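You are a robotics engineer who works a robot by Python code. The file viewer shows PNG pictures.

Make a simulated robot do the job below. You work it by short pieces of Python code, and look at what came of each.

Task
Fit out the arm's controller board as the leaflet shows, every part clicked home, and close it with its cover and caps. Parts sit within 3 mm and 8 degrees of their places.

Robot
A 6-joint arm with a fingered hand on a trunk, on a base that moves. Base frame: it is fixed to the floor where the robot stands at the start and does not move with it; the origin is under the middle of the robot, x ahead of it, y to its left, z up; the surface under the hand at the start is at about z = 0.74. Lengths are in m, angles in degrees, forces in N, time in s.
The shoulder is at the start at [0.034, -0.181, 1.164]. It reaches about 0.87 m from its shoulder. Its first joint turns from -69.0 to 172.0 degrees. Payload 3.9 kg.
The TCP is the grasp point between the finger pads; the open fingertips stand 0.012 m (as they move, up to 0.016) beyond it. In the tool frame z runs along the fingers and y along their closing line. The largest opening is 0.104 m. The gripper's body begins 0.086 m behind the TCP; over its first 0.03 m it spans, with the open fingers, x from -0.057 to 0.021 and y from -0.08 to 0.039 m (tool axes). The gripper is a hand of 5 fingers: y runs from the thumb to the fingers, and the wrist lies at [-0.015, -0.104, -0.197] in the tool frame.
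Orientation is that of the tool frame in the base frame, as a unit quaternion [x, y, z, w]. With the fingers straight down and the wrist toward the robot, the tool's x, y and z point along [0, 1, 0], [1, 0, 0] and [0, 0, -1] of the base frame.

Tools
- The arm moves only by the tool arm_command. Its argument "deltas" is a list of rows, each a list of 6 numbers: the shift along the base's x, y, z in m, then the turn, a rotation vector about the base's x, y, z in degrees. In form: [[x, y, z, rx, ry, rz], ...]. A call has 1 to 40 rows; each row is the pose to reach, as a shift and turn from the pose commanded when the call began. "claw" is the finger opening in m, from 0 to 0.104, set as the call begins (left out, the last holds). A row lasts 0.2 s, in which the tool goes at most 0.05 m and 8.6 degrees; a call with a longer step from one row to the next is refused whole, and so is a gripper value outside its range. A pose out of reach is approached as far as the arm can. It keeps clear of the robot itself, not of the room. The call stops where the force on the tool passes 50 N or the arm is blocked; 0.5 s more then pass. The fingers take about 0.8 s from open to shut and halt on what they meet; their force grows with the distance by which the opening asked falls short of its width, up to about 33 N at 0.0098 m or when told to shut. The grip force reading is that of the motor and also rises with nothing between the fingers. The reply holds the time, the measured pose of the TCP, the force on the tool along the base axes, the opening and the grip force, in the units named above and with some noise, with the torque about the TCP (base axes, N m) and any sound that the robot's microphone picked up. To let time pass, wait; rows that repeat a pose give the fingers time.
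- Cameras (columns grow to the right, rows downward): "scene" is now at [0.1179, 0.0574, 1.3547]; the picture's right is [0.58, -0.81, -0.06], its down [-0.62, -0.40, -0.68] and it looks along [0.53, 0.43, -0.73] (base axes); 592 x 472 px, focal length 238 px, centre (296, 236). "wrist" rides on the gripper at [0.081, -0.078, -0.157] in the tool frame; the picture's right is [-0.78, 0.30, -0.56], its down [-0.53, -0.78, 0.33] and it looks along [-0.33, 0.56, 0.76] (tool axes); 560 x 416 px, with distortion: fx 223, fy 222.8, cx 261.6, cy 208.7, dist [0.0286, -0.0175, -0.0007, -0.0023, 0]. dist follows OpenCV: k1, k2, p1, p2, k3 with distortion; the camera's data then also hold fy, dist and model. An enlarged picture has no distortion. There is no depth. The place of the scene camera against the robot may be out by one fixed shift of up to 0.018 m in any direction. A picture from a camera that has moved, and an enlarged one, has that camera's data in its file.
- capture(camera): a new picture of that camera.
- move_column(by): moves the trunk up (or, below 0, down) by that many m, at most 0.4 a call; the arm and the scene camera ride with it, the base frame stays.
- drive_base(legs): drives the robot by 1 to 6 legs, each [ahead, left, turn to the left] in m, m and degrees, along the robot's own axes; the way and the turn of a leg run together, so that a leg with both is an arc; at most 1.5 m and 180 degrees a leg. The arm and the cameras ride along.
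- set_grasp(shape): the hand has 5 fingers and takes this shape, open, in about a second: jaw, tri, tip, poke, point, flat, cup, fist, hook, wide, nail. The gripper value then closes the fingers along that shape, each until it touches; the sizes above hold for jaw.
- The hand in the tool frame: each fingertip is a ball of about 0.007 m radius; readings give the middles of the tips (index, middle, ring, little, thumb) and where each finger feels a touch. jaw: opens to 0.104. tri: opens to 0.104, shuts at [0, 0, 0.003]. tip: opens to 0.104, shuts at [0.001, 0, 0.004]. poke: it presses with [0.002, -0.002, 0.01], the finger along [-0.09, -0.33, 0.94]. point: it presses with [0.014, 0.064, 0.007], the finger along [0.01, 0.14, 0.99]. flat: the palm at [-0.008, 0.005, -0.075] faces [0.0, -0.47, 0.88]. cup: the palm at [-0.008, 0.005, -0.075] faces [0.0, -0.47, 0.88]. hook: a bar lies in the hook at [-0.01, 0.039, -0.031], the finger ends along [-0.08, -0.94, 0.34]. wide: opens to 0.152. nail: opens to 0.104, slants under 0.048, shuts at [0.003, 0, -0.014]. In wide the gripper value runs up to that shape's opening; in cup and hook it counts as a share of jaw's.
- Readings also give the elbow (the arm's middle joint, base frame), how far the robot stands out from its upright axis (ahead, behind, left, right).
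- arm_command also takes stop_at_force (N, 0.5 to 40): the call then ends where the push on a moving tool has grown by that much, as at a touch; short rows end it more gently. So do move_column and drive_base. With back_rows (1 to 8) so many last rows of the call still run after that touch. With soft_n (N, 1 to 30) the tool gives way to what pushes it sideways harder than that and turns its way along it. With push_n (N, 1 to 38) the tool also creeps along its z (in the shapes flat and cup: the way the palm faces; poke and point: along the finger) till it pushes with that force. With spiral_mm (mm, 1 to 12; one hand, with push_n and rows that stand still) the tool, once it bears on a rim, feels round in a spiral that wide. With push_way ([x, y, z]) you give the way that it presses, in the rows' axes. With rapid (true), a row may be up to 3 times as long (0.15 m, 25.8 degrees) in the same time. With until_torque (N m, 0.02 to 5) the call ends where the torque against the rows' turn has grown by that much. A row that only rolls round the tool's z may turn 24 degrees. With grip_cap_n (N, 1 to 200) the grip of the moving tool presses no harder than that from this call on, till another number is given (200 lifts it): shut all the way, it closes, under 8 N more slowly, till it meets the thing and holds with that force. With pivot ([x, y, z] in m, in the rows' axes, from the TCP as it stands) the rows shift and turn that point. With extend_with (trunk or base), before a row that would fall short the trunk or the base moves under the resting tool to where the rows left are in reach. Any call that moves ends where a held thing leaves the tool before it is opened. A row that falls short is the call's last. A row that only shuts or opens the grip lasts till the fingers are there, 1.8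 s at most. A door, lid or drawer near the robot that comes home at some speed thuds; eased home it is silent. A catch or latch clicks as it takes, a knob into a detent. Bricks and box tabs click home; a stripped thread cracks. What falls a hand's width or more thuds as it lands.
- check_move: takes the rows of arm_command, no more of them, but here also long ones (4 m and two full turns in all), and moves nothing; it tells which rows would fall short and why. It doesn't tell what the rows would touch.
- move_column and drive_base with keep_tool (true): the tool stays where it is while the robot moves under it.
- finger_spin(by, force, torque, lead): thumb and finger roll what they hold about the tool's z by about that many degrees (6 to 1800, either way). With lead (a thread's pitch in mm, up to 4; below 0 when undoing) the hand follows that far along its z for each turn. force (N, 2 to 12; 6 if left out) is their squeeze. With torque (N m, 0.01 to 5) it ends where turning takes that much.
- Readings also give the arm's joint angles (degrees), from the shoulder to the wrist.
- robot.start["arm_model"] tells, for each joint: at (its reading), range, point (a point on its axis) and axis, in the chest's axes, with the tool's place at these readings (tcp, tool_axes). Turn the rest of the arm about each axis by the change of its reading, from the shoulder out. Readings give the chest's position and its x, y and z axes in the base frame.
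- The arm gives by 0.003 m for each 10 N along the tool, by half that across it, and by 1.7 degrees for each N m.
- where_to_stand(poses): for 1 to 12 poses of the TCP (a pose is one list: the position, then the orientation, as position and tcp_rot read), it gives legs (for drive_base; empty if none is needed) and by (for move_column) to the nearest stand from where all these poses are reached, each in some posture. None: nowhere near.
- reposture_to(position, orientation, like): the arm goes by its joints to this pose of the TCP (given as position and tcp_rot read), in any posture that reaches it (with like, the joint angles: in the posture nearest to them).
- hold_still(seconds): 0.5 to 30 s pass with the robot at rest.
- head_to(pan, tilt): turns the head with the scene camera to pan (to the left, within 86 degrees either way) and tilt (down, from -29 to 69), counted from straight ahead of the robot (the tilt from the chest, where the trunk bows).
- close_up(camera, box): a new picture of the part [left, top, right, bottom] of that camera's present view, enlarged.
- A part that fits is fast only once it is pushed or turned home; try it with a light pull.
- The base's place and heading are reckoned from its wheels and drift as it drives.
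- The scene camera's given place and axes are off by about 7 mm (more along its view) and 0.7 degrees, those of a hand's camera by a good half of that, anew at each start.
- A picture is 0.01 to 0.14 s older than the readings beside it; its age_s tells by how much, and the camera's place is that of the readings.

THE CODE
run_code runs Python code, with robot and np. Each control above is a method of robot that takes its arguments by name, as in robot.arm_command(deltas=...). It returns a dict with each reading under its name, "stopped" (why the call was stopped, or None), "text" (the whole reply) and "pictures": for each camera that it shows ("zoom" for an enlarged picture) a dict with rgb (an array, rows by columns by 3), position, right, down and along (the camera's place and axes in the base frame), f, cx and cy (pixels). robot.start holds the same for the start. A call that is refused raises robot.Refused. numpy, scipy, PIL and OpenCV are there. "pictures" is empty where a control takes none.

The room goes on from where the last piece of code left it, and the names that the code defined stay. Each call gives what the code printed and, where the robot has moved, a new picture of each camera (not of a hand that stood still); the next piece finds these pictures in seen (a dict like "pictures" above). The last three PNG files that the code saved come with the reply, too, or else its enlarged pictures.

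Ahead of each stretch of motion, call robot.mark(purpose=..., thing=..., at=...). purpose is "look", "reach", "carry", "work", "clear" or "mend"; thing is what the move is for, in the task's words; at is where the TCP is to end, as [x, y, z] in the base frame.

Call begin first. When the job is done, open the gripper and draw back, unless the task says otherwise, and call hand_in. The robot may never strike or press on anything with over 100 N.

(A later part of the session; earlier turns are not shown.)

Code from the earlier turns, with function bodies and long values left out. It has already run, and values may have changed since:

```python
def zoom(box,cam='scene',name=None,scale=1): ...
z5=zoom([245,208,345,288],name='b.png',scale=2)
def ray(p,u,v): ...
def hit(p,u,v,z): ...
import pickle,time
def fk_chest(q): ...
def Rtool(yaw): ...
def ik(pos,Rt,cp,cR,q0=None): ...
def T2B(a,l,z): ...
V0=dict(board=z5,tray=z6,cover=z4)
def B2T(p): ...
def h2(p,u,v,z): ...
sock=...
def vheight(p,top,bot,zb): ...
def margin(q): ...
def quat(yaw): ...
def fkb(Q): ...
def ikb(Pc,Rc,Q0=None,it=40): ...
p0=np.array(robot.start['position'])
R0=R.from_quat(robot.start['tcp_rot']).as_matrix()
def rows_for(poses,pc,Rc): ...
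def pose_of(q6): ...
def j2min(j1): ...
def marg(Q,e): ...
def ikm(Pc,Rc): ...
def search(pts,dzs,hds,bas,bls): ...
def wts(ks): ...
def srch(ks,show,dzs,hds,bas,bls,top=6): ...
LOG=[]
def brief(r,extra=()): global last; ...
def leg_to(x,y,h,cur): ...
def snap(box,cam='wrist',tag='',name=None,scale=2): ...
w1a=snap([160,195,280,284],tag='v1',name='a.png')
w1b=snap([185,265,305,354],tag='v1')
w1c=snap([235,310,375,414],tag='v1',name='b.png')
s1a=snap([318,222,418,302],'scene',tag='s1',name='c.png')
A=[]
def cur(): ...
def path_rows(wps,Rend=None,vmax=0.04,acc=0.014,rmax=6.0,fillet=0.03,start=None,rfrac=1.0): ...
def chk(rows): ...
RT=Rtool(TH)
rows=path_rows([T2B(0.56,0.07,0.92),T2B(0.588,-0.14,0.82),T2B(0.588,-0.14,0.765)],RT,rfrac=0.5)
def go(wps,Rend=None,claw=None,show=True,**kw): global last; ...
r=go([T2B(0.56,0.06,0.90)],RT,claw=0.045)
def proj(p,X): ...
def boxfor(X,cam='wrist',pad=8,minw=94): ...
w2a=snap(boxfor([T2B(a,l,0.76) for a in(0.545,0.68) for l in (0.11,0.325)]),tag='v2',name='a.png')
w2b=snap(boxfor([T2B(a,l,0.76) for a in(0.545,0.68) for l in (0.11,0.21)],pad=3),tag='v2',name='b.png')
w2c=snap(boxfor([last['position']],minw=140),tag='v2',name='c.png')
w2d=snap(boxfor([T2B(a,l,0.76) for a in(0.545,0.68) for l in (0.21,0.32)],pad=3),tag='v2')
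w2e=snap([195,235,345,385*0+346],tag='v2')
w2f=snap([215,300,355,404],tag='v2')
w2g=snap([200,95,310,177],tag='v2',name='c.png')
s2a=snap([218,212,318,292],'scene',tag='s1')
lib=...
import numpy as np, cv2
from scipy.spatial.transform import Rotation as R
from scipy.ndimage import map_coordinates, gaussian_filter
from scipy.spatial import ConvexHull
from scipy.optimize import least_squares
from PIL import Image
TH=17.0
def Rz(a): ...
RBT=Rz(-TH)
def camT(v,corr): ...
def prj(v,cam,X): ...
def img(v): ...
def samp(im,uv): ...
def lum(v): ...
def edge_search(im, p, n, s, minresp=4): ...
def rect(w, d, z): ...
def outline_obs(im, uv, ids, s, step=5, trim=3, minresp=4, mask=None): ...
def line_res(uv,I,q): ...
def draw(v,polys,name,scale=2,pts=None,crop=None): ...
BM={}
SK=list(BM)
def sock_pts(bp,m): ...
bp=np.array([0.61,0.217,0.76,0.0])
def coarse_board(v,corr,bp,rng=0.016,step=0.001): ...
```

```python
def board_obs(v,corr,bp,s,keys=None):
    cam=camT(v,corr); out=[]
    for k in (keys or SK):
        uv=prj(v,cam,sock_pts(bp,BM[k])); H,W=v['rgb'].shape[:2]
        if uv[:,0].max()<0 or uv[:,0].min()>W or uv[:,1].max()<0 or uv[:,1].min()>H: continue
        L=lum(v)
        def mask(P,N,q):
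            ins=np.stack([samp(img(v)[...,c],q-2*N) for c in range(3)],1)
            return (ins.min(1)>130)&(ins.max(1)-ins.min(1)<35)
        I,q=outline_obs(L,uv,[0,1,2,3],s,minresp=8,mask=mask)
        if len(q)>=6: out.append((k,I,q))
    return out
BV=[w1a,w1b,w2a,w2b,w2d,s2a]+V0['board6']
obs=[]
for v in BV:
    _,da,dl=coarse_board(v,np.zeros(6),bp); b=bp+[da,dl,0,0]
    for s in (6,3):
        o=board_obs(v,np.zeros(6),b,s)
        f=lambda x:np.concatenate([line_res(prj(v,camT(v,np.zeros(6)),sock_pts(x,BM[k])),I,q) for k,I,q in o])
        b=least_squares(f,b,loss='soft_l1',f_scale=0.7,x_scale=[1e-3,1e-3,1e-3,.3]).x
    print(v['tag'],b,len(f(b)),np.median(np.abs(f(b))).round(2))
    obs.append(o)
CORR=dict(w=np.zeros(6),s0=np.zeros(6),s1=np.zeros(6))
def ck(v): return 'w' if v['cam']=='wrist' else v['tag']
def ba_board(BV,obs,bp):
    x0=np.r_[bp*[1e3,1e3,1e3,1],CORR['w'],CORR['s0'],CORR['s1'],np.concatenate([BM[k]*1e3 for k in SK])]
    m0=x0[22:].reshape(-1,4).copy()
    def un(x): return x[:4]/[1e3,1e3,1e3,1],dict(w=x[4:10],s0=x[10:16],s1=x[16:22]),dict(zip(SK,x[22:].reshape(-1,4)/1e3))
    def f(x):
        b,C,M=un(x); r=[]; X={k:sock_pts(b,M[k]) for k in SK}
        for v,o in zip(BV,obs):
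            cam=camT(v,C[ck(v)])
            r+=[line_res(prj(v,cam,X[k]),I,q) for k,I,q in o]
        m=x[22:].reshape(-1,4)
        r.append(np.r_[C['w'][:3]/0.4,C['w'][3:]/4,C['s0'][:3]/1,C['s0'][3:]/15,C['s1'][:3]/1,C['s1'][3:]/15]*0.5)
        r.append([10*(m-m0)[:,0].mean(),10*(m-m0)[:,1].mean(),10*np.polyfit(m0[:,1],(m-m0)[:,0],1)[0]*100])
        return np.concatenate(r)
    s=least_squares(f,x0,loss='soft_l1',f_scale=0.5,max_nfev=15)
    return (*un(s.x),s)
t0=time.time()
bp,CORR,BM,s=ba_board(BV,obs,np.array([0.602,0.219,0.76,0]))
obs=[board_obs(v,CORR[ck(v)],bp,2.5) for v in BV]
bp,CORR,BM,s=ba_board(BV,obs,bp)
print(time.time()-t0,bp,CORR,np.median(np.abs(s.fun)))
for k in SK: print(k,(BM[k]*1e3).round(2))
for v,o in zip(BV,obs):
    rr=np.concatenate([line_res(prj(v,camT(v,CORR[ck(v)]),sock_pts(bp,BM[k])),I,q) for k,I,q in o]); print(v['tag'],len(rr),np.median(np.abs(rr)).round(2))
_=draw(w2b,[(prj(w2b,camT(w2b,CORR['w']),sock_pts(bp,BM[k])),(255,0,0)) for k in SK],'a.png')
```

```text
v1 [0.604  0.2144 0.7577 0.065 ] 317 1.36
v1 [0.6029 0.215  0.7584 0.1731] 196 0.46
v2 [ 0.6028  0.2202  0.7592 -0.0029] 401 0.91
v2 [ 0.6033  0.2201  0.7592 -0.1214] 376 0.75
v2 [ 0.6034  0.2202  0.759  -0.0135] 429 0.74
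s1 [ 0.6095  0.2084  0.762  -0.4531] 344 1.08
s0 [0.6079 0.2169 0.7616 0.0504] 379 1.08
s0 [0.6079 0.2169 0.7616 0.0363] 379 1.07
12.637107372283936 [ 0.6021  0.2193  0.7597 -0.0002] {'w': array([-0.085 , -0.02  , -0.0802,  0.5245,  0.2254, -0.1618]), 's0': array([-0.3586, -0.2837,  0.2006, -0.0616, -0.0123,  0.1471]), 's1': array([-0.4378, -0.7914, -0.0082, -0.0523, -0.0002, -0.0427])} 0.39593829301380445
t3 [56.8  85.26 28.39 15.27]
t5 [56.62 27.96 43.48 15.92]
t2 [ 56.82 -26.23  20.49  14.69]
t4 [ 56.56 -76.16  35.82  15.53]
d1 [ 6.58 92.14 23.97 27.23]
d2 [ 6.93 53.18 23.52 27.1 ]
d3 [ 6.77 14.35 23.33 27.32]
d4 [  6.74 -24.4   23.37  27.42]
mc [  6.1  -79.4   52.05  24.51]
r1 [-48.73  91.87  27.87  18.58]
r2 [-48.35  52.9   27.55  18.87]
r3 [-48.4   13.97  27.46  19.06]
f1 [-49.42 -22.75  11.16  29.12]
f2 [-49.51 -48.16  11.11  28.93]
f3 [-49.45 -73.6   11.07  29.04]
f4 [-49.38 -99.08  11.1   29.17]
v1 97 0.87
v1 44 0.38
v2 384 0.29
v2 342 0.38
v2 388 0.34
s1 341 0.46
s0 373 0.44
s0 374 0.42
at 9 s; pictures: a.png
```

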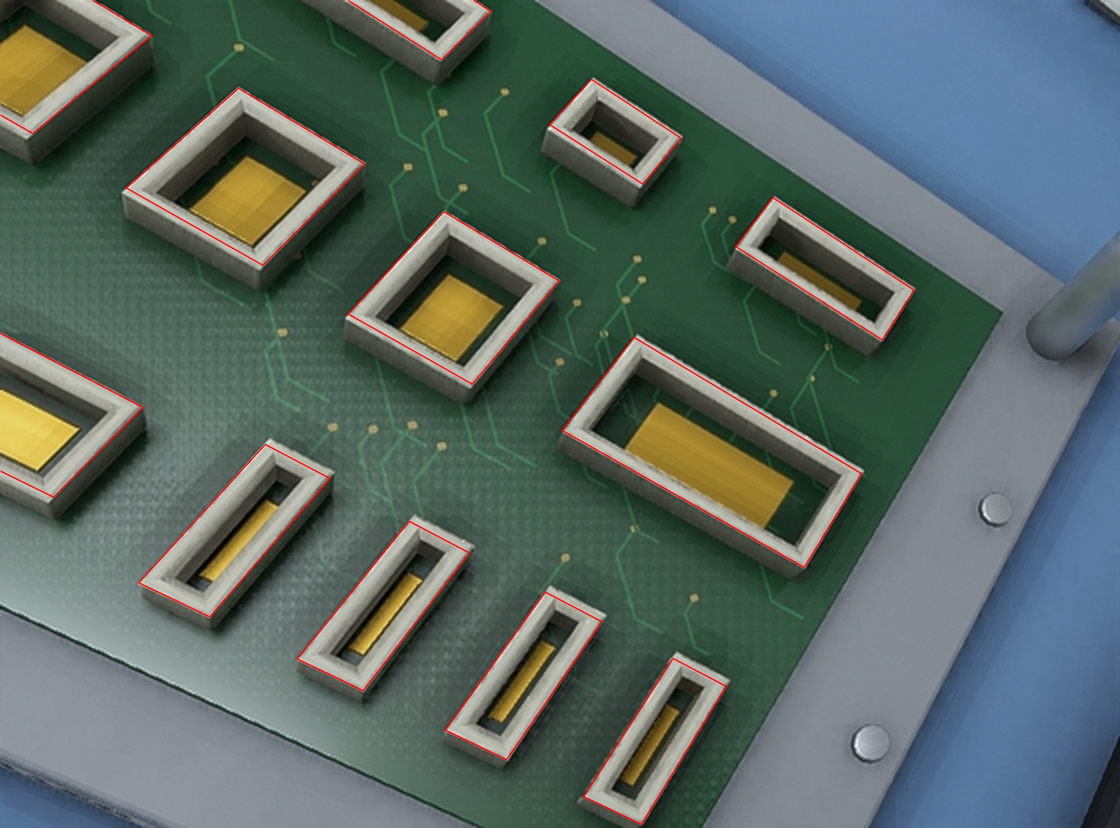

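```python
def gn(f,x0,it=8,c=0.7,eps=1e-3,nrob=None):
    x=np.array(x0,float)
    for k in range(it):
        r=f(x); J=np.stack([(f(x+eps*e)-r)/eps for e in np.eye(len(x))],1)
        for j in range(4):
            rr=r if j==0 else r+J@dx
            cc=max(c,np.median(np.abs(rr))*1.5)
            w=1/(1+(rr/cc)**2)
            if nrob: w[-nrob:]=1
            H=J.T@(J*w[:,None])+1e-9*np.eye(len(x)); dx=-np.linalg.solve(H,J.T@(w*r))
        x+=dx
        if np.abs(dx).max()<2e-3: break
    return x,f(x),np.sqrt(np.diag(np.linalg.inv(H)))
def pack_board():
    g=lambda ks,i:np.mean([BM[k][i] for k in ks])
    T=['t3','t5','t2','t4'];Dd=['d1','d2','d3','d4'];Rr=['r1','r2','r3'];F=['f1','f2','f3','f4']
    return np.r_[[BM[k][1] for k in SK],g(T,0),g(Dd+['mc'],0),g(Rr,0),g(F,0),[BM[k][2] for k in T],g(T,3),g(Dd,2),g(Dd,3),BM['mc'][2:],g(Rr,2),g(Rr,3),g(F,2),g(F,3)]*1e3
def unpack_board(y):
    y=y/1e3; M={}
    for i,k in enumerate(SK):
        if k[0]=='t': M[k]=[y[16],y[i],y[20+i],y[24]]
        elif k[0]=='d': M[k]=[y[17],y[i],y[25],y[26]]
        elif k=='mc': M[k]=[y[17],y[i],y[27],y[28]]
        elif k[0]=='r': M[k]=[y[18],y[i],y[29],y[30]]
        else: M[k]=[y[19],y[i],y[31],y[32]]
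    return {k:np.array(m) for k,m in M.items()}
def ba_board(BV,obs,bp):
    y0=pack_board(); x0=np.r_[bp*[1e3,1e3,1e3,1],CORR['w'],CORR['s0'],CORR['s1'],y0]
    def un(x): return x[:4]/[1e3,1e3,1e3,1],dict(w=x[4:10],s0=x[10:16],s1=x[16:22]),unpack_board(x[22:])
    def f(x):
        b,C,M=un(x); r=[]; X=np.concatenate([sock_pts(b,M[k]) for k in SK])
        for v,(I,q) in zip(BV,oo):
            r.append(line_res(prj(v,camT(v,C[ck(v)]),X),I,q))
        y=x[22:]
        r.append(np.r_[np.r_[C['w'][:3]/0.4,C['w'][3:]/4,C['s0'][:3]/1,C['s0'][3:]/15,C['s1'][:3]/1,C['s1'][3:]/15]*2,10*(y-y0)[:16].mean(),10*(y-y0)[16:20].mean()])
        return np.concatenate(r)
    oo=[(np.concatenate([I+4*SK.index(k) for k,I,q in o]),np.concatenate([q for k,I,q in o])) for o in obs]
    x,r,sd=gn(f,x0,nrob=20)
    return (*un(x),r,sd)
def free_obs(v,corr,bp,ss=(6,4,3)):
    _,da,dl=coarse_board(v,corr,bp,rng=0.01); b=bp+[da,dl,0,0]; cam=camT(v,corr)
    for s in ss:
        o=board_obs(v,corr,b,s)
        f=lambda x:np.concatenate([line_res(prj(v,cam,sock_pts(x/[1e3,1e3,1e3,1],BM[k])),I,q) for k,I,q in o])
        b=gn(f,b*[1e3,1e3,1e3,1])[0]/[1e3,1e3,1e3,1]
    return o,b
obs=[free_obs(v,CORR[ck(v)],bp,(6,5))[0] for v in BV]
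for it in range(3):
    bp,CORR,BM,rr,sd=ba_board(BV,obs,bp)
    obs=[board_obs(v,CORR[ck(v)],bp,4 if it<1 else 3) for v in BV]
    print(bp,CORR,np.median(np.abs(rr)),sd[:10].round(2))
for k in SK: print(k,(BM[k]*1e3).round(2))
for v,o in zip(BV,obs):
    rr=np.concatenate([line_res(prj(v,camT(v,CORR[ck(v)]),sock_pts(bp,BM[k])),I,q) for k,I,q in o]); print(v['tag'],len(rr),np.median(np.abs(rr)).round(2))
_=draw(w2b,[(prj(w2b,camT(w2b,CORR['w']),sock_pts(bp,BM[k])),(255,0,0)) for k in SK],'a.png')
_=draw(w1a,[(prj(w1a,camT(w1a,CORR['w']),sock_pts(bp,BM[k])),(255,0,0)) for k in SK],'b.png')
```

```text
[0.6053 0.2178 0.7656 0.1736] {'w': array([-0.031 ,  0.0127, -0.108 ,  2.176 , -3.8681,  2.6021]), 's0': array([-0.3141,  0.2082, -0.1629, -4.9401, -4.6217, 10.0325]), 's1': array([-0.4253, -0.2627, -0.4718, -7.7853, -5.6503, 10.8563])} 0.14014065213689153 [1.78 1.34 2.23 0.16 0.1  0.09 0.13 1.35 1.43 1.66]
[0.6056 0.2178 0.7653 0.182 ] {'w': array([-0.0417,  0.0156, -0.1183,  2.2018, -4.1229,  2.7599]), 's0': array([-0.3223,  0.2133, -0.1682, -4.9505, -4.8185,  9.9431]), 's1': array([-0.4226, -0.2541, -0.4782, -7.9248, -5.6944, 10.7856])} 0.1402501495809274 [1.76 1.34 2.22 0.16 0.1  0.09 0.13 1.35 1.41 1.65]
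[0.6056 0.2179 0.7653 0.182 ] {'w': array([-0.041 ,  0.0159, -0.1179,  2.1991, -4.1195,  2.7561]), 's0': array([-0.3218,  0.2136, -0.1683, -4.9575, -4.8132,  9.9393]), 's1': array([-0.422 , -0.2542, -0.4782, -7.9263, -5.6873, 10.7824])} 0.13980403577172407 [1.76 1.34 2.22 0.16 0.1  0.09 0.13 1.35 1.41 1.65]
t3 [55.44 83.51 27.61 16.22]
t5 [55.44 27.28 42.65 16.22]
t2 [ 55.44 -25.94  20.02  16.22]
t4 [ 55.44 -75.07  35.04  16.22]
d1 [ 6.16 90.38 23.   28.17]
d2 [ 6.16 52.23 23.   28.17]
d3 [ 6.16 14.08 23.   28.17]
d4 [  6.16 -24.02  23.    28.17]
mc [  6.16 -78.14  51.06  25.18]
r1 [-48.12  90.2   26.97  20.07]
r2 [-48.12  52.09  26.97  20.07]
r3 [-48.12  13.97  26.97  20.07]
f1 [-48.09 -22.13  10.93  30.08]
f2 [-48.09 -47.18  10.93  30.08]
f3 [-48.09 -72.19  10.93  30.08]
f4 [-48.09 -97.2   10.93  30.08]
v1 331 0.14
v1 231 0.19
v2 417 0.12
v2 430 0.15
v2 483 0.14
s1 361 0.17
s0 406 0.13
s0 406 0.12
at 9 s; pictures: a.png, b.png
```

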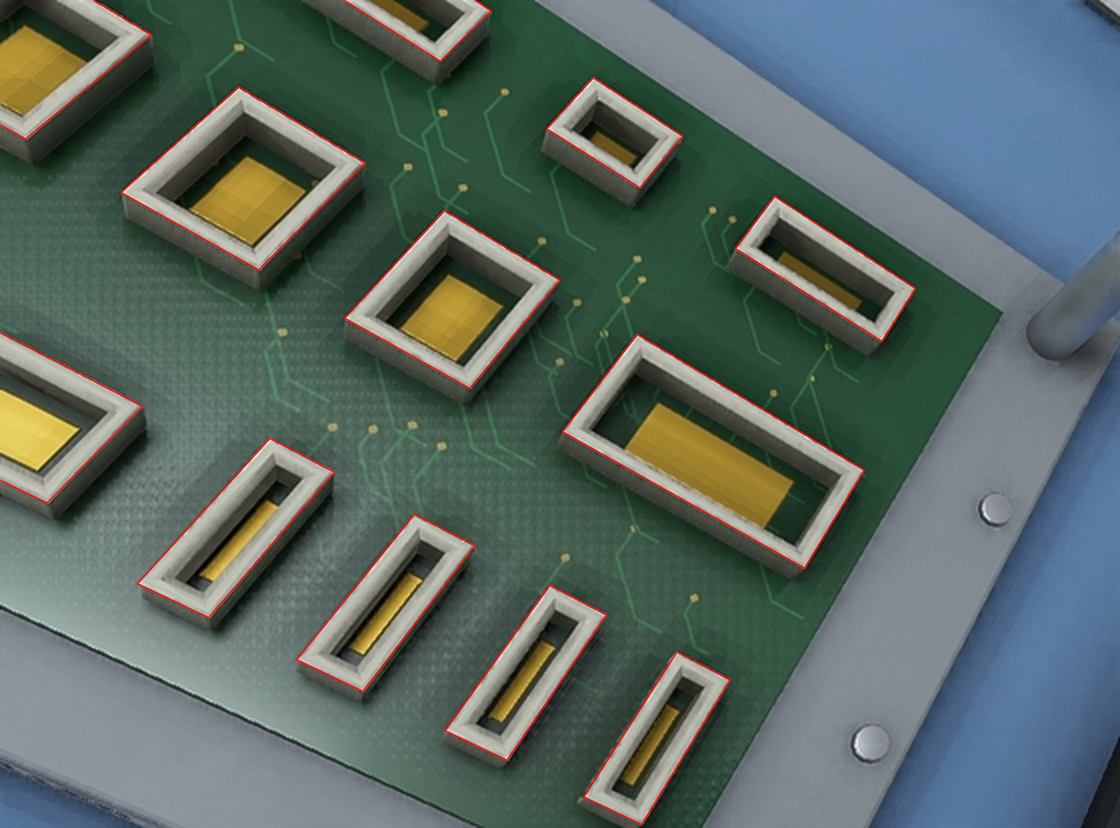

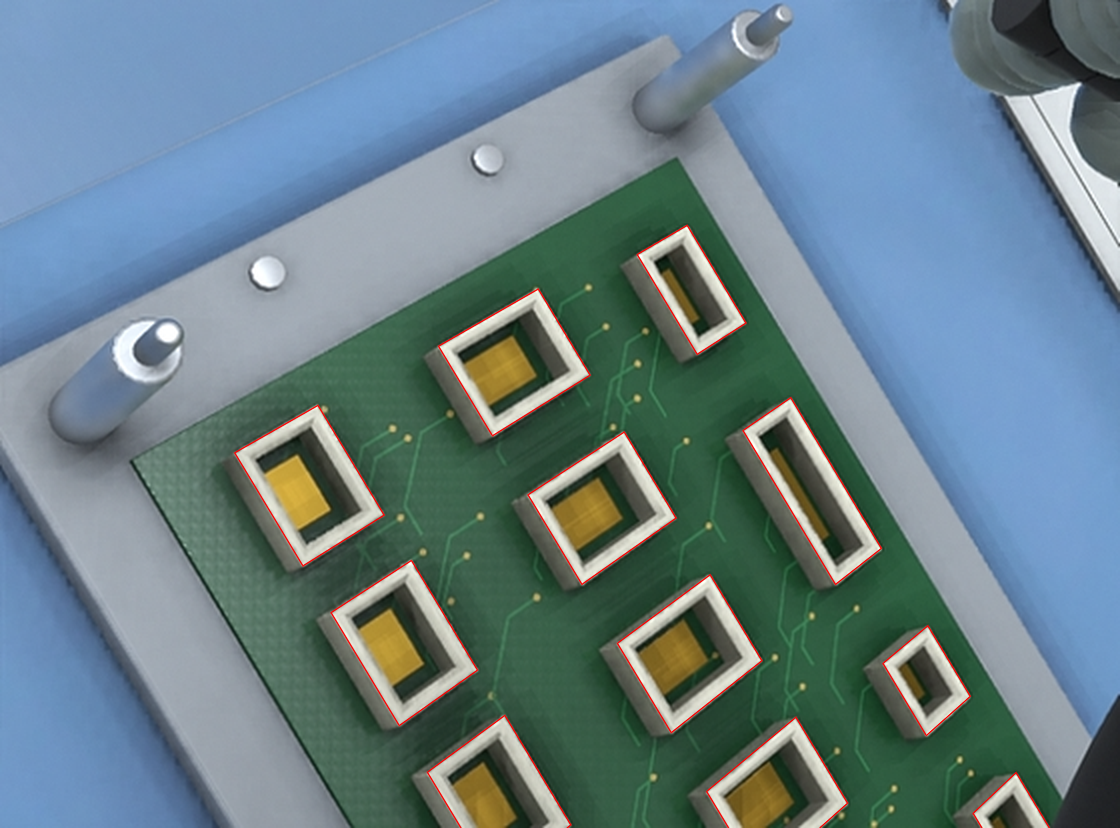

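```python
COL=dict(orange=(1,0,-1),green=(-.5,1,-.5),purple=(.5,-1,.5),red=(1,-1,0),blue=(-1,0,1),yellow=(.5,.5,-1),teal=(-1,.5,.5),white=(.5,.3,0))
def cimg(v,col):
    k='c_'+col
    if k not in v: v[k]=img(v)@np.array(COL[col],np.float32)
    return v[k]
DIM=dict(mc=[52,23,13.],t2=[18,15,18.],t3=[25.5,15,18.],t4=[33,15,18.],t5=[40.5,15,18.],rel=[26,21,28.],fuse=[8,28,17,10,30,20.],drv=[22,27,13,14,22,19.])
def verts(ty,d):
    d=np.array(d)/1e3
    if ty=='fuse': return np.r_[rect(d[0],d[1],0),rect(d[3],d[4],d[2]),rect(d[3],d[4],d[5])]
    if ty=='drv': return np.r_[rect(d[0],d[1],0),rect(d[0],d[1],d[2]),rect(d[3],d[4],d[5])]
    return np.r_[rect(d[0],d[1],0),rect(d[0],d[1],d[2])]
grid=[[('t2','t2','green'),('ro1','rel','orange'),('p4','drv','purple'),('ro2','rel','orange')],
      [('rw','rel','white'),('t3','t3','green'),('fb','fuse','blue'),('yd','drv','yellow')],
      [('p1','drv','purple'),('fr','fuse','red'),('mc','mc','teal'),('t4','t4','green')],
      [('fy','fuse','yellow'),('p3','drv','purple'),('t5','t5','green'),('fg','fuse','green')]]
PART={}
for i,row in enumerate(grid):
    for j,(n,ty,col) in enumerate(row):
        PART[n]=dict(ty=ty,col=col,x=np.array([606+(712-i*61-610)*0.983+1.5,218+(-7.5-j*67.2-217)*0.983,0.18]))
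ZT=760.0
def part_pts(x,ty,d,zt): return verts(ty,d)@Rz(x[2]).T+np.array([x[0],x[1],zt])/1e3
def part_obs(v,X,col,s,cam=None,minresp=5):
    cam=cam or camT(v,CORR[ck(v)]); uv=prj(v,cam,X); H,W=v['rgb'].shape[:2]
    if uv[:,0].max()<0 or uv[:,0].min()>W or uv[:,1].max()<0 or uv[:,1].min()>H: return np.zeros((0,2),int),np.zeros((0,2))
    im=cimg(v,col)
    def mask(P,N,q):
        a=samp(im,q-2.5*N); b=samp(im,q+2.5*N)
        return (a>(22 if col!='white' else 80))&(b<0.62*a)
    return outline_obs(im,uv,list(ConvexHull(uv).vertices),s,minresp=minresp,mask=mask)
def hullpoly(v,X,cam=None):
    uv=prj(v,cam or camT(v,CORR[ck(v)]),X); return uv[ConvexHull(uv).vertices]
def showparts(v,name,keys=None):
    return draw(v,[(hullpoly(v,part_pts(p['x'],p['ty'],DIM[p['ty']],ZT)),(255,255,255)) for k,p in PART.items() if keys is None or k in keys],name)
_=showparts(w1c,'a.png');_=showparts(s1a,'b.png')
def tipcircles(v,corr,rad=0.007):
    cam=camT(v,corr); out=[]
    for t in v['tips']:
        c=B2T(v['tp']+v['tR']@t); d=c-cam[0]; d/=np.linalg.norm(d); e1=np.cross(d,[0,0,1]); e1/=np.linalg.norm(e1); e2=np.cross(d,e1)
        th=np.linspace(0,2*np.pi,40)[:,None]; out.append(prj(v,cam,c+rad*(np.cos(th)*e1+np.sin(th)*e2)))
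    return out
_=draw(w2c,[(u,(255,0,0)) for u in tipcircles(w2c,CORR['w'])]+[(u,(255,255,0)) for u in tipcircles(w2c,np.zeros(6))],'c.png')
```

```text
at 9 s; pictures: a.png, b.png, c.png
```

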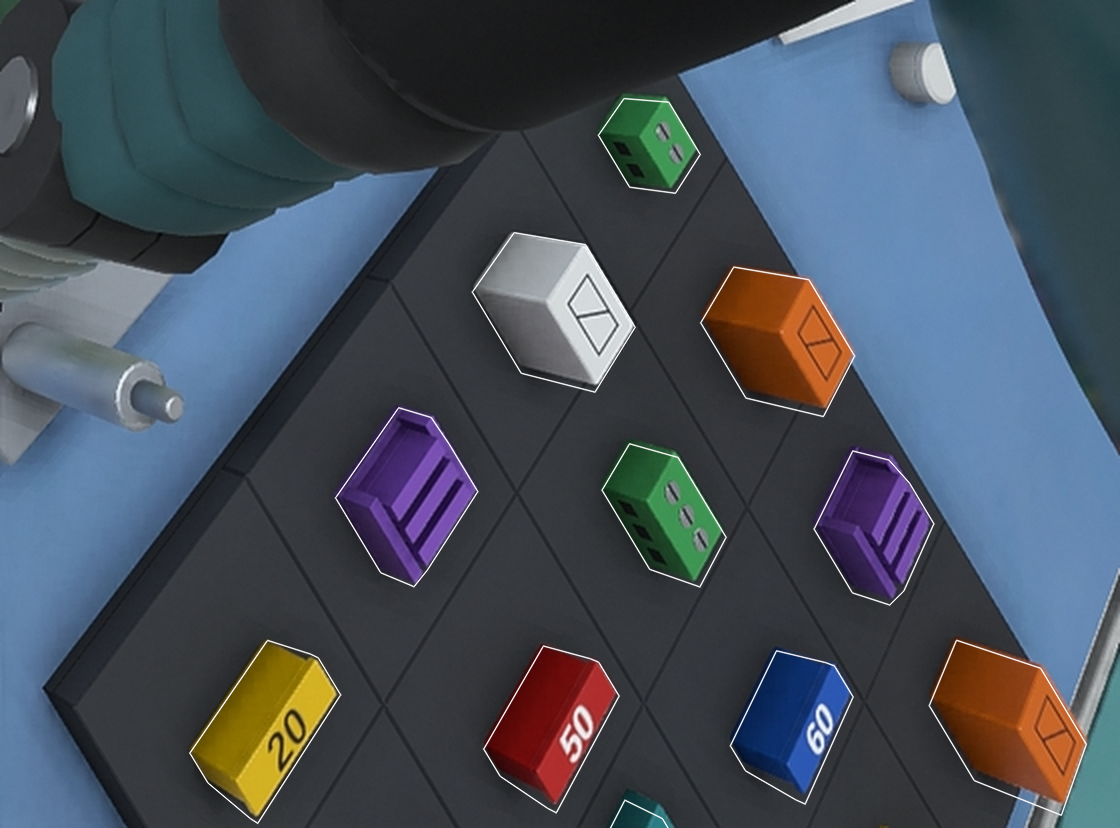

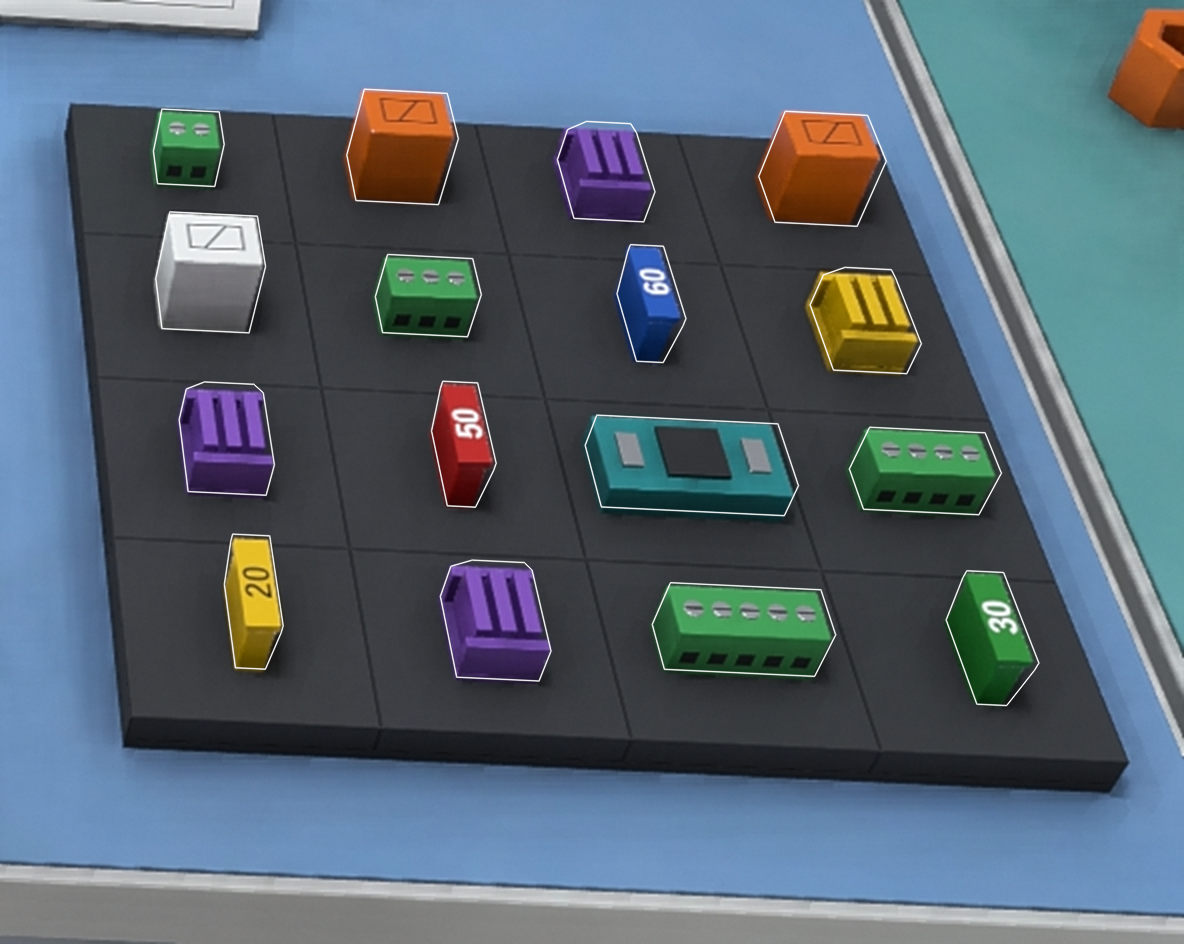

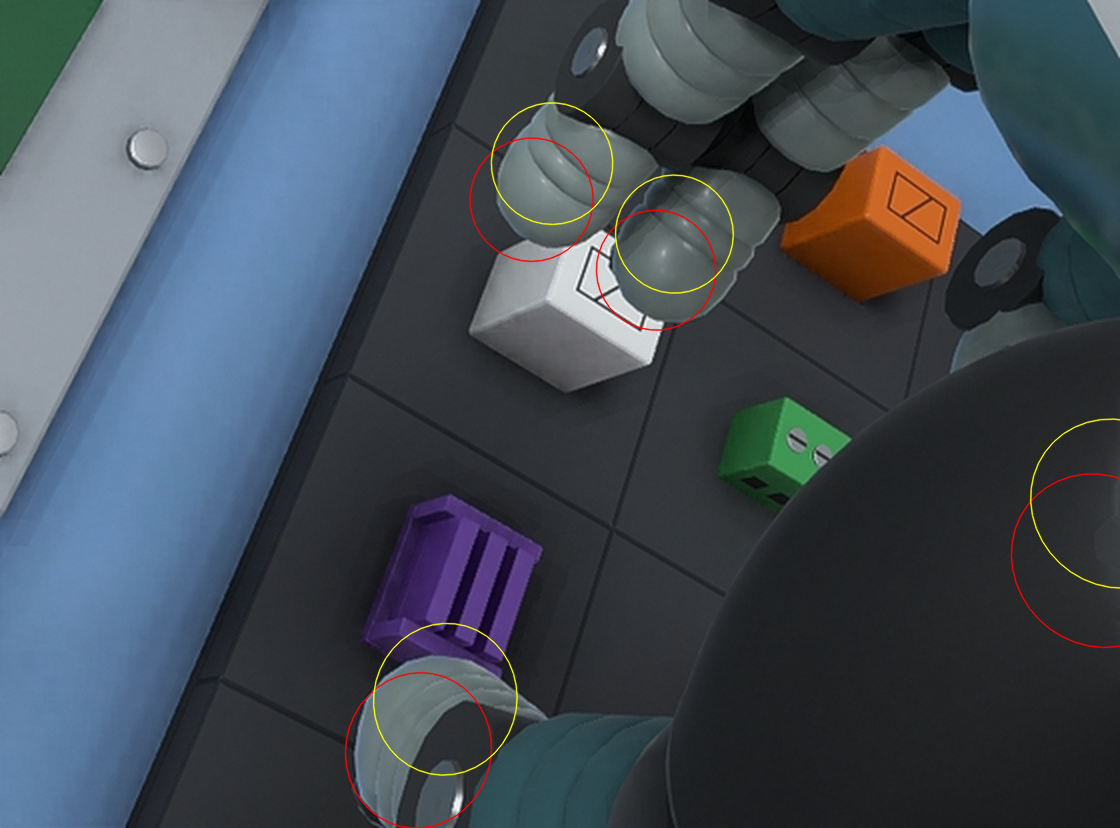

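```python
# nominal mount from the readings
ms=[]
def mount(p,tp,tR):
    Rg=np.c_[p['right'],p['down'],p['along']]; return np.r_[tR.T@(np.array(p['position'])-tp)*1e3,np.degrees(R.from_matrix(tR.T@Rg).as_rotvec())]
ms.append(mount(robot.start['pictures']['wrist'],p0,R0))
for v in (w1a,w2a): ms.append(mount(v,v['tp'],v['tR']))
print(np.array(ms))
TY=list(DIM); PK=list(PART)
def fit_parts(PV,s,keys=None,dims=True):
    global ZT
    ob={k:[(v,camT(v,CORR[ck(v)]))+part_obs(v,part_pts(p['x'],p['ty'],DIM[p['ty']],ZT),p['col'],s) for v in PV] for k,p in PART.items()}
    ob={k:[o for o in oo if len(o[3])>=8] for k,oo in ob.items()}
    d0=np.concatenate([DIM[t] for t in TY]); off=np.r_[0,np.cumsum([len(DIM[t]) for t in TY])]
    x0=np.r_[ZT,np.concatenate([PART[k]['x'] for k in PK]),d0]
    def f(x):
        r=[]
        for i,k in enumerate(PK):
            t=TY.index(PART[k]['ty']); X=part_pts(x[1+3*i:4+3*i],TY[t],x[49+off[t]:49+off[t+1]],x[0])
            r+=[line_res(prj(v,cam,X),I,q) for v,cam,I,q in ob[k]]
        r.append(np.r_[(x[49:]-d0)*0.5,(x[3:49:3]-0.18)*0.5])
        return np.concatenate(r)
    x,r,sd=gn(f,x0,it=4,nrob=len(d0)+16)
    ZT=x[0]
    for i,k in enumerate(PK): PART[k]['x']=x[1+3*i:4+3*i]
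    for t,n in enumerate(TY): DIM[n]=x[49+off[t]:49+off[t+1]]
    return np.median(np.abs(r)),ob
PV=[w1c,w2c,w2e,w2f,s1a]+V0['tray6']
for s in (5,4,3,2.5):
    e,ob=fit_parts(PV,s); print(e,ZT)
for k in PK: print(k,PART[k]['x'].round(2),[len(o[3]) for o in ob[k]])
for t in TY: print(t,np.round(DIM[t],2))
_=showparts(w1c,'a.png');_=showparts(s1a,'b.png');_=showparts(w2f,'c.png')
```

```text
[[  82.0245  -78.2245 -158.5737  -38.5847   38.4425  143.7836]
 [  82.3887  -77.3756 -157.9061  -38.6856   38.3851  143.5969]
 [  81.2777  -76.1027 -156.8967  -38.6195   38.3623  143.6517]]
0.2434455712634751 758.0329674231231
0.23002110883103377 757.9989563771312
0.22139102612060335 757.953906883876
0.20886897216547007 757.967742093671
t2 [709.05  -2.18   0.24] [18, 18, 20]
ro1 [709.2  -68.36   0.06] [35, 35, 28, 36, 18]
p4 [ 709.5  -134.01    0.36] [29, 20, 29, 29]
ro2 [ 709.7  -200.63   -0.09] [40, 30, 37, 42]
rw [648.85  -2.5    0.52] [28, 21, 14, 21, 26, 27]
t3 [648.82 -68.54   0.23] [25, 20, 20, 24, 30, 30]
fb [ 649.23 -134.69   -0.24] [31, 21, 26, 26]
yd [ 649.34 -200.27    0.24] [23, 36, 36]
p1 [588.45  -2.01   0.2 ] [34, 39, 36, 27, 31, 30]
fr [588.75 -68.83  -0.12] [34, 22, 27, 27]
mc [ 588.96 -134.85    0.23] [44, 47, 47]
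t4 [ 589.04 -200.8     0.17] [25, 33, 32, 31, 43]
fy [528.19  -2.73  -0.  ] [37, 34, 34, 23, 29, 29]
p3 [528.48 -67.98  -0.06] [30, 40, 29, 32, 32]
t5 [ 528.81 -135.04    0.26] [16, 43, 38, 43, 43]
fg [ 528.97 -201.02   -0.6 ] [31, 26, 11, 32]
mc [51.63 26.33 11.61]
t2 [17.92 15.   17.94]
t3 [25.29 15.23 17.89]
t4 [32.55 15.38 17.66]
t5 [40.3  15.67 17.26]
rel [25.72 18.86 29.49]
fuse [ 7.53 26.95 21.01  9.35 28.22 21.97]
drv [20.83 26.72 14.78 18.57 21.41 17.27]
at 9 s; pictures: a.png, b.png, c.png
```

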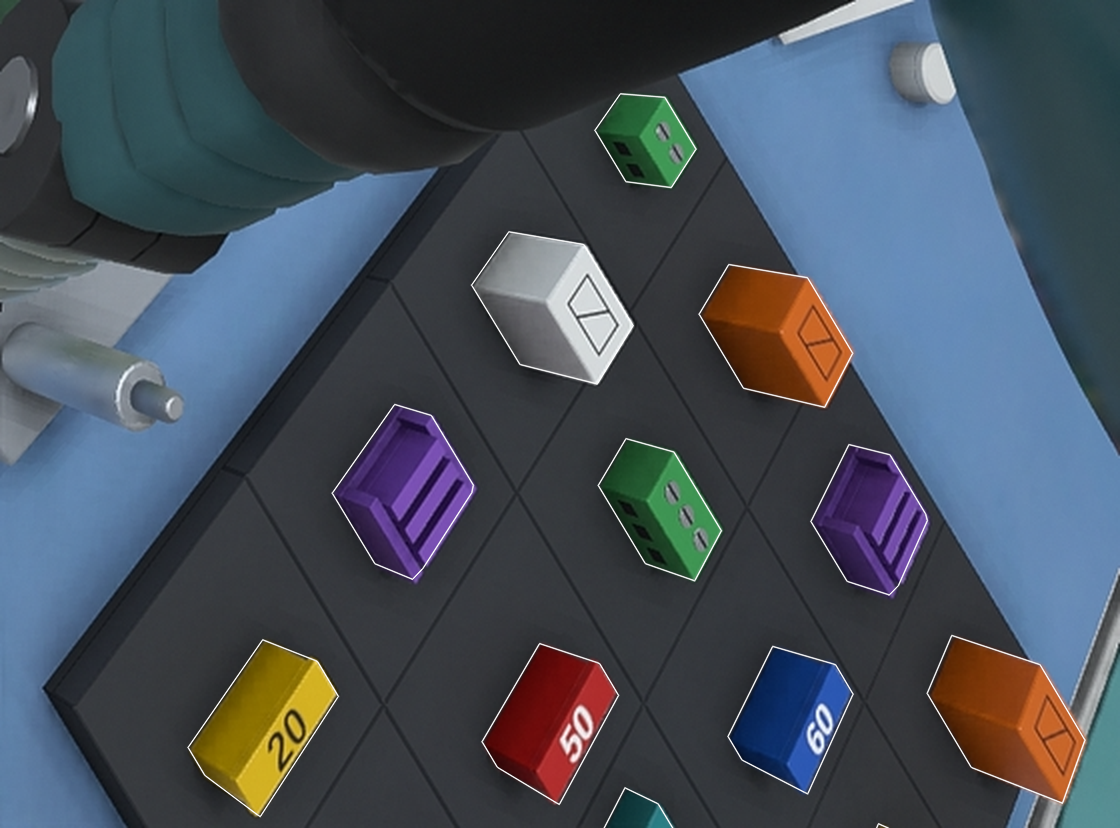

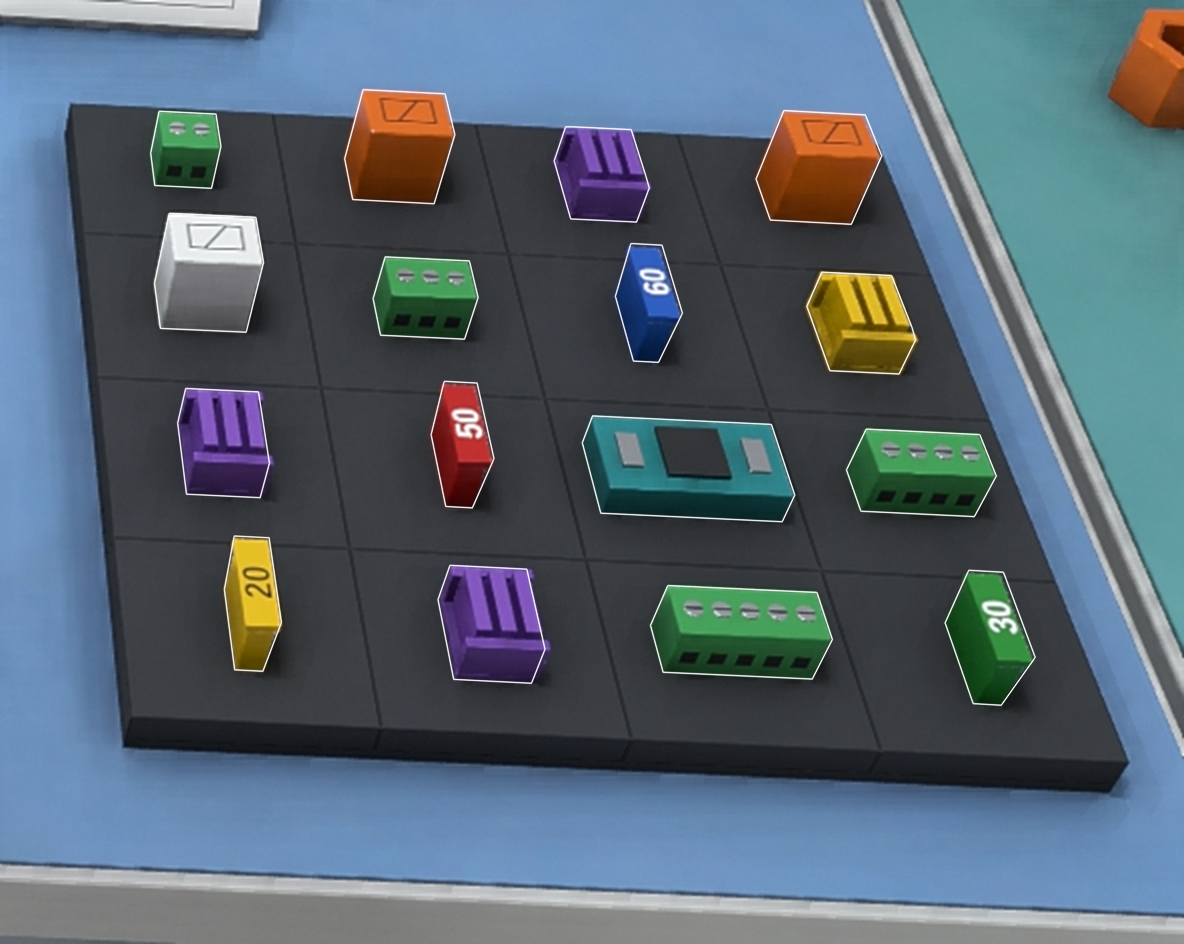

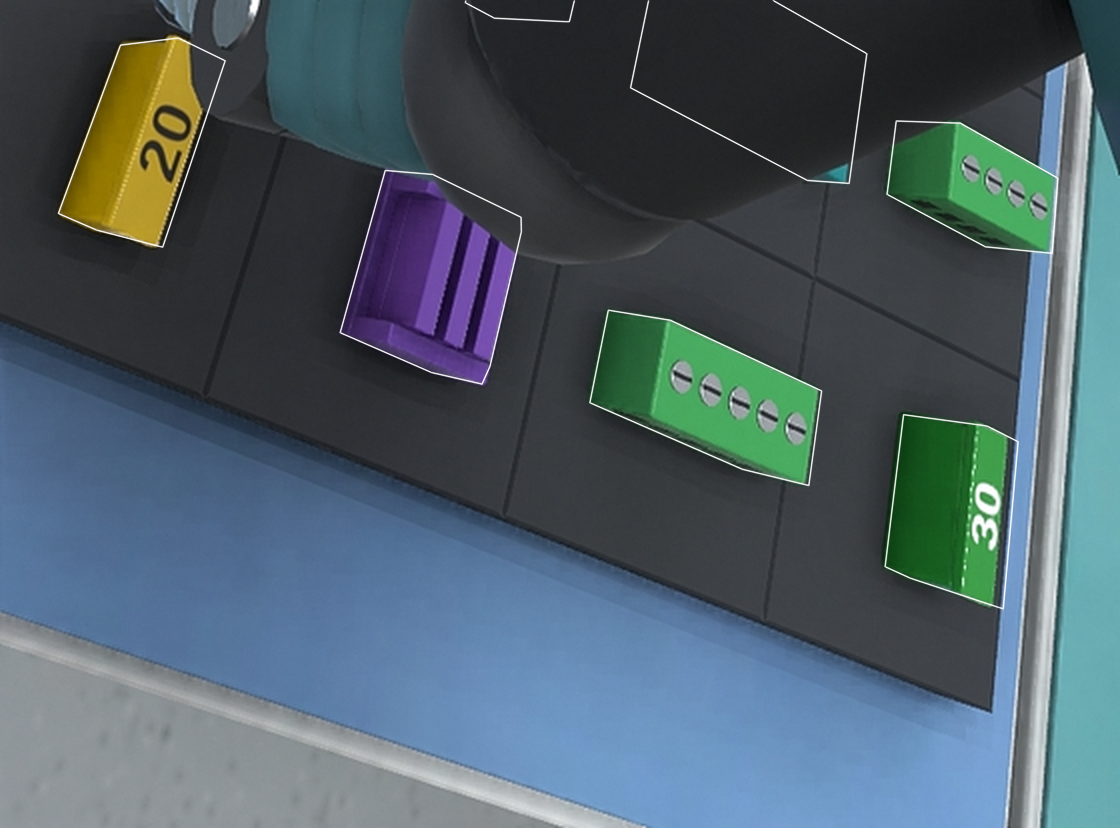

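```python
print(last['position'],last['tcp_rot'],last['pictures'].keys())
if 'wrist' in last['pictures']:
    p=last['pictures']['wrist']; print(p['position'],mount(p,w2a['tp'],w2a['tR']))
for v in (w2a,w2b,w2c,w2g): print(v['position'],v['along'])
print([(l['t'],l['position']) for l in LOG])
r=robot.check_move(deltas=[[0,0,0,0,0,0]]); print(r['text'])
print(w2a['tp']+w2a['tips']@w2a['tR'].T)
```

```text
[0.5157, 0.2207, 0.9014] [0.594, 0.804, 0.002, 0.002] dict_keys([])
[0.4182 0.2759 1.0578] [ 0.6325 -0.1564 -0.7585]
[0.4182 0.2759 1.0578] [ 0.6325 -0.1564 -0.7585]
[0.4182 0.2759 1.0578] [ 0.6325 -0.1564 -0.7585]
[0.4182 0.2759 1.0578] [ 0.6325 -0.1564 -0.7585]
[(5.7, [0.3963, 0.4061, 1.0319]), (8.7, [0.5157, 0.2207, 0.9014])]
every row is in reach
fingertips at the last pose, as now bent (base frame): [[0.542, 0.238, 0.898], [0.548, 0.222, 0.898], [0.517, 0.195, 0.957], [0.519, 0.185, 0.964], [0.487, 0.212, 0.899]]
[[0.5406 0.238  0.8973]
 [0.5471 0.221  0.8974]
 [0.5161 0.1951 0.9564]
 [0.518  0.1838 0.963 ]
 [0.4862 0.2119 0.8983]]
at 9 s; pictures: scene, wrist
```

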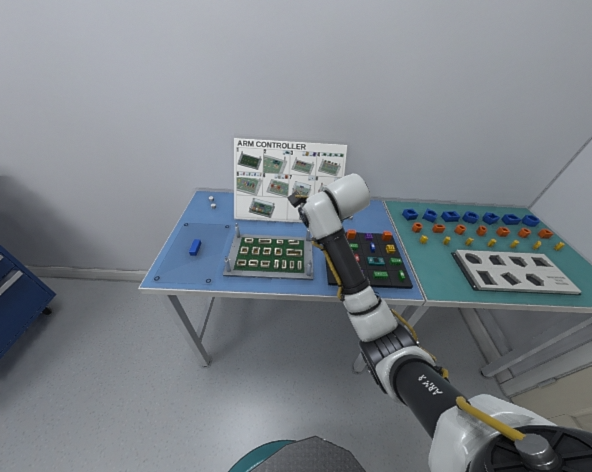

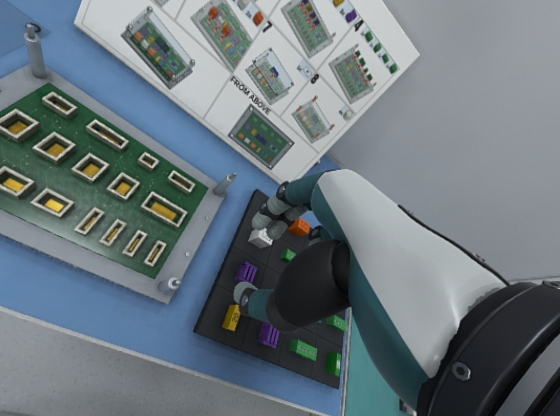

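```python
MNT=np.mean(ms,0); RM=R.from_rotvec(np.radians(MNT[3:])).as_matrix()
MT=np.array([81.6,-77.6,-157.6])
def toolT(v):
    """tool pose in the table frame from the camera's reported pose"""
    c,Rg=camT(v,np.zeros(6)); Rt=Rg@RM.T
    return c-Rt@MT/1e3,Rt
def tipcircles(v,corr,rad=0.007,which=(0,1,4)):
    cam=camT(v,corr); tp,tR=toolT(v); out=[]
    for t in v['tips'][list(which)]:
        c=tp+tR@t; d=c-cam[0]; d/=np.linalg.norm(d); e1=np.cross(d,[0,0,1]); e1/=np.linalg.norm(e1); e2=np.cross(d,e1)
        th=np.linspace(0,2*np.pi,40)[:,None]; out.append(prj(v,cam,c+rad*(np.cos(th)*e1+np.sin(th)*e2)))
    return out
for v,n in ((w2c,'a.png'),(w1b,'b.png'),(w1a,'c.png')):
    _=draw(v,[(u,(255,0,0)) for u in tipcircles(v,CORR['w'])]+[(u,(255,255,0)) for u in tipcircles(v,np.zeros(6))],n)
print(toolT(w2c)[0],B2T(w2c['tp']))
```

```text
[0.5592 0.06   0.9007] [0.5577 0.0603 0.9014]
at 9 s; pictures: a.png, b.png, c.png
```

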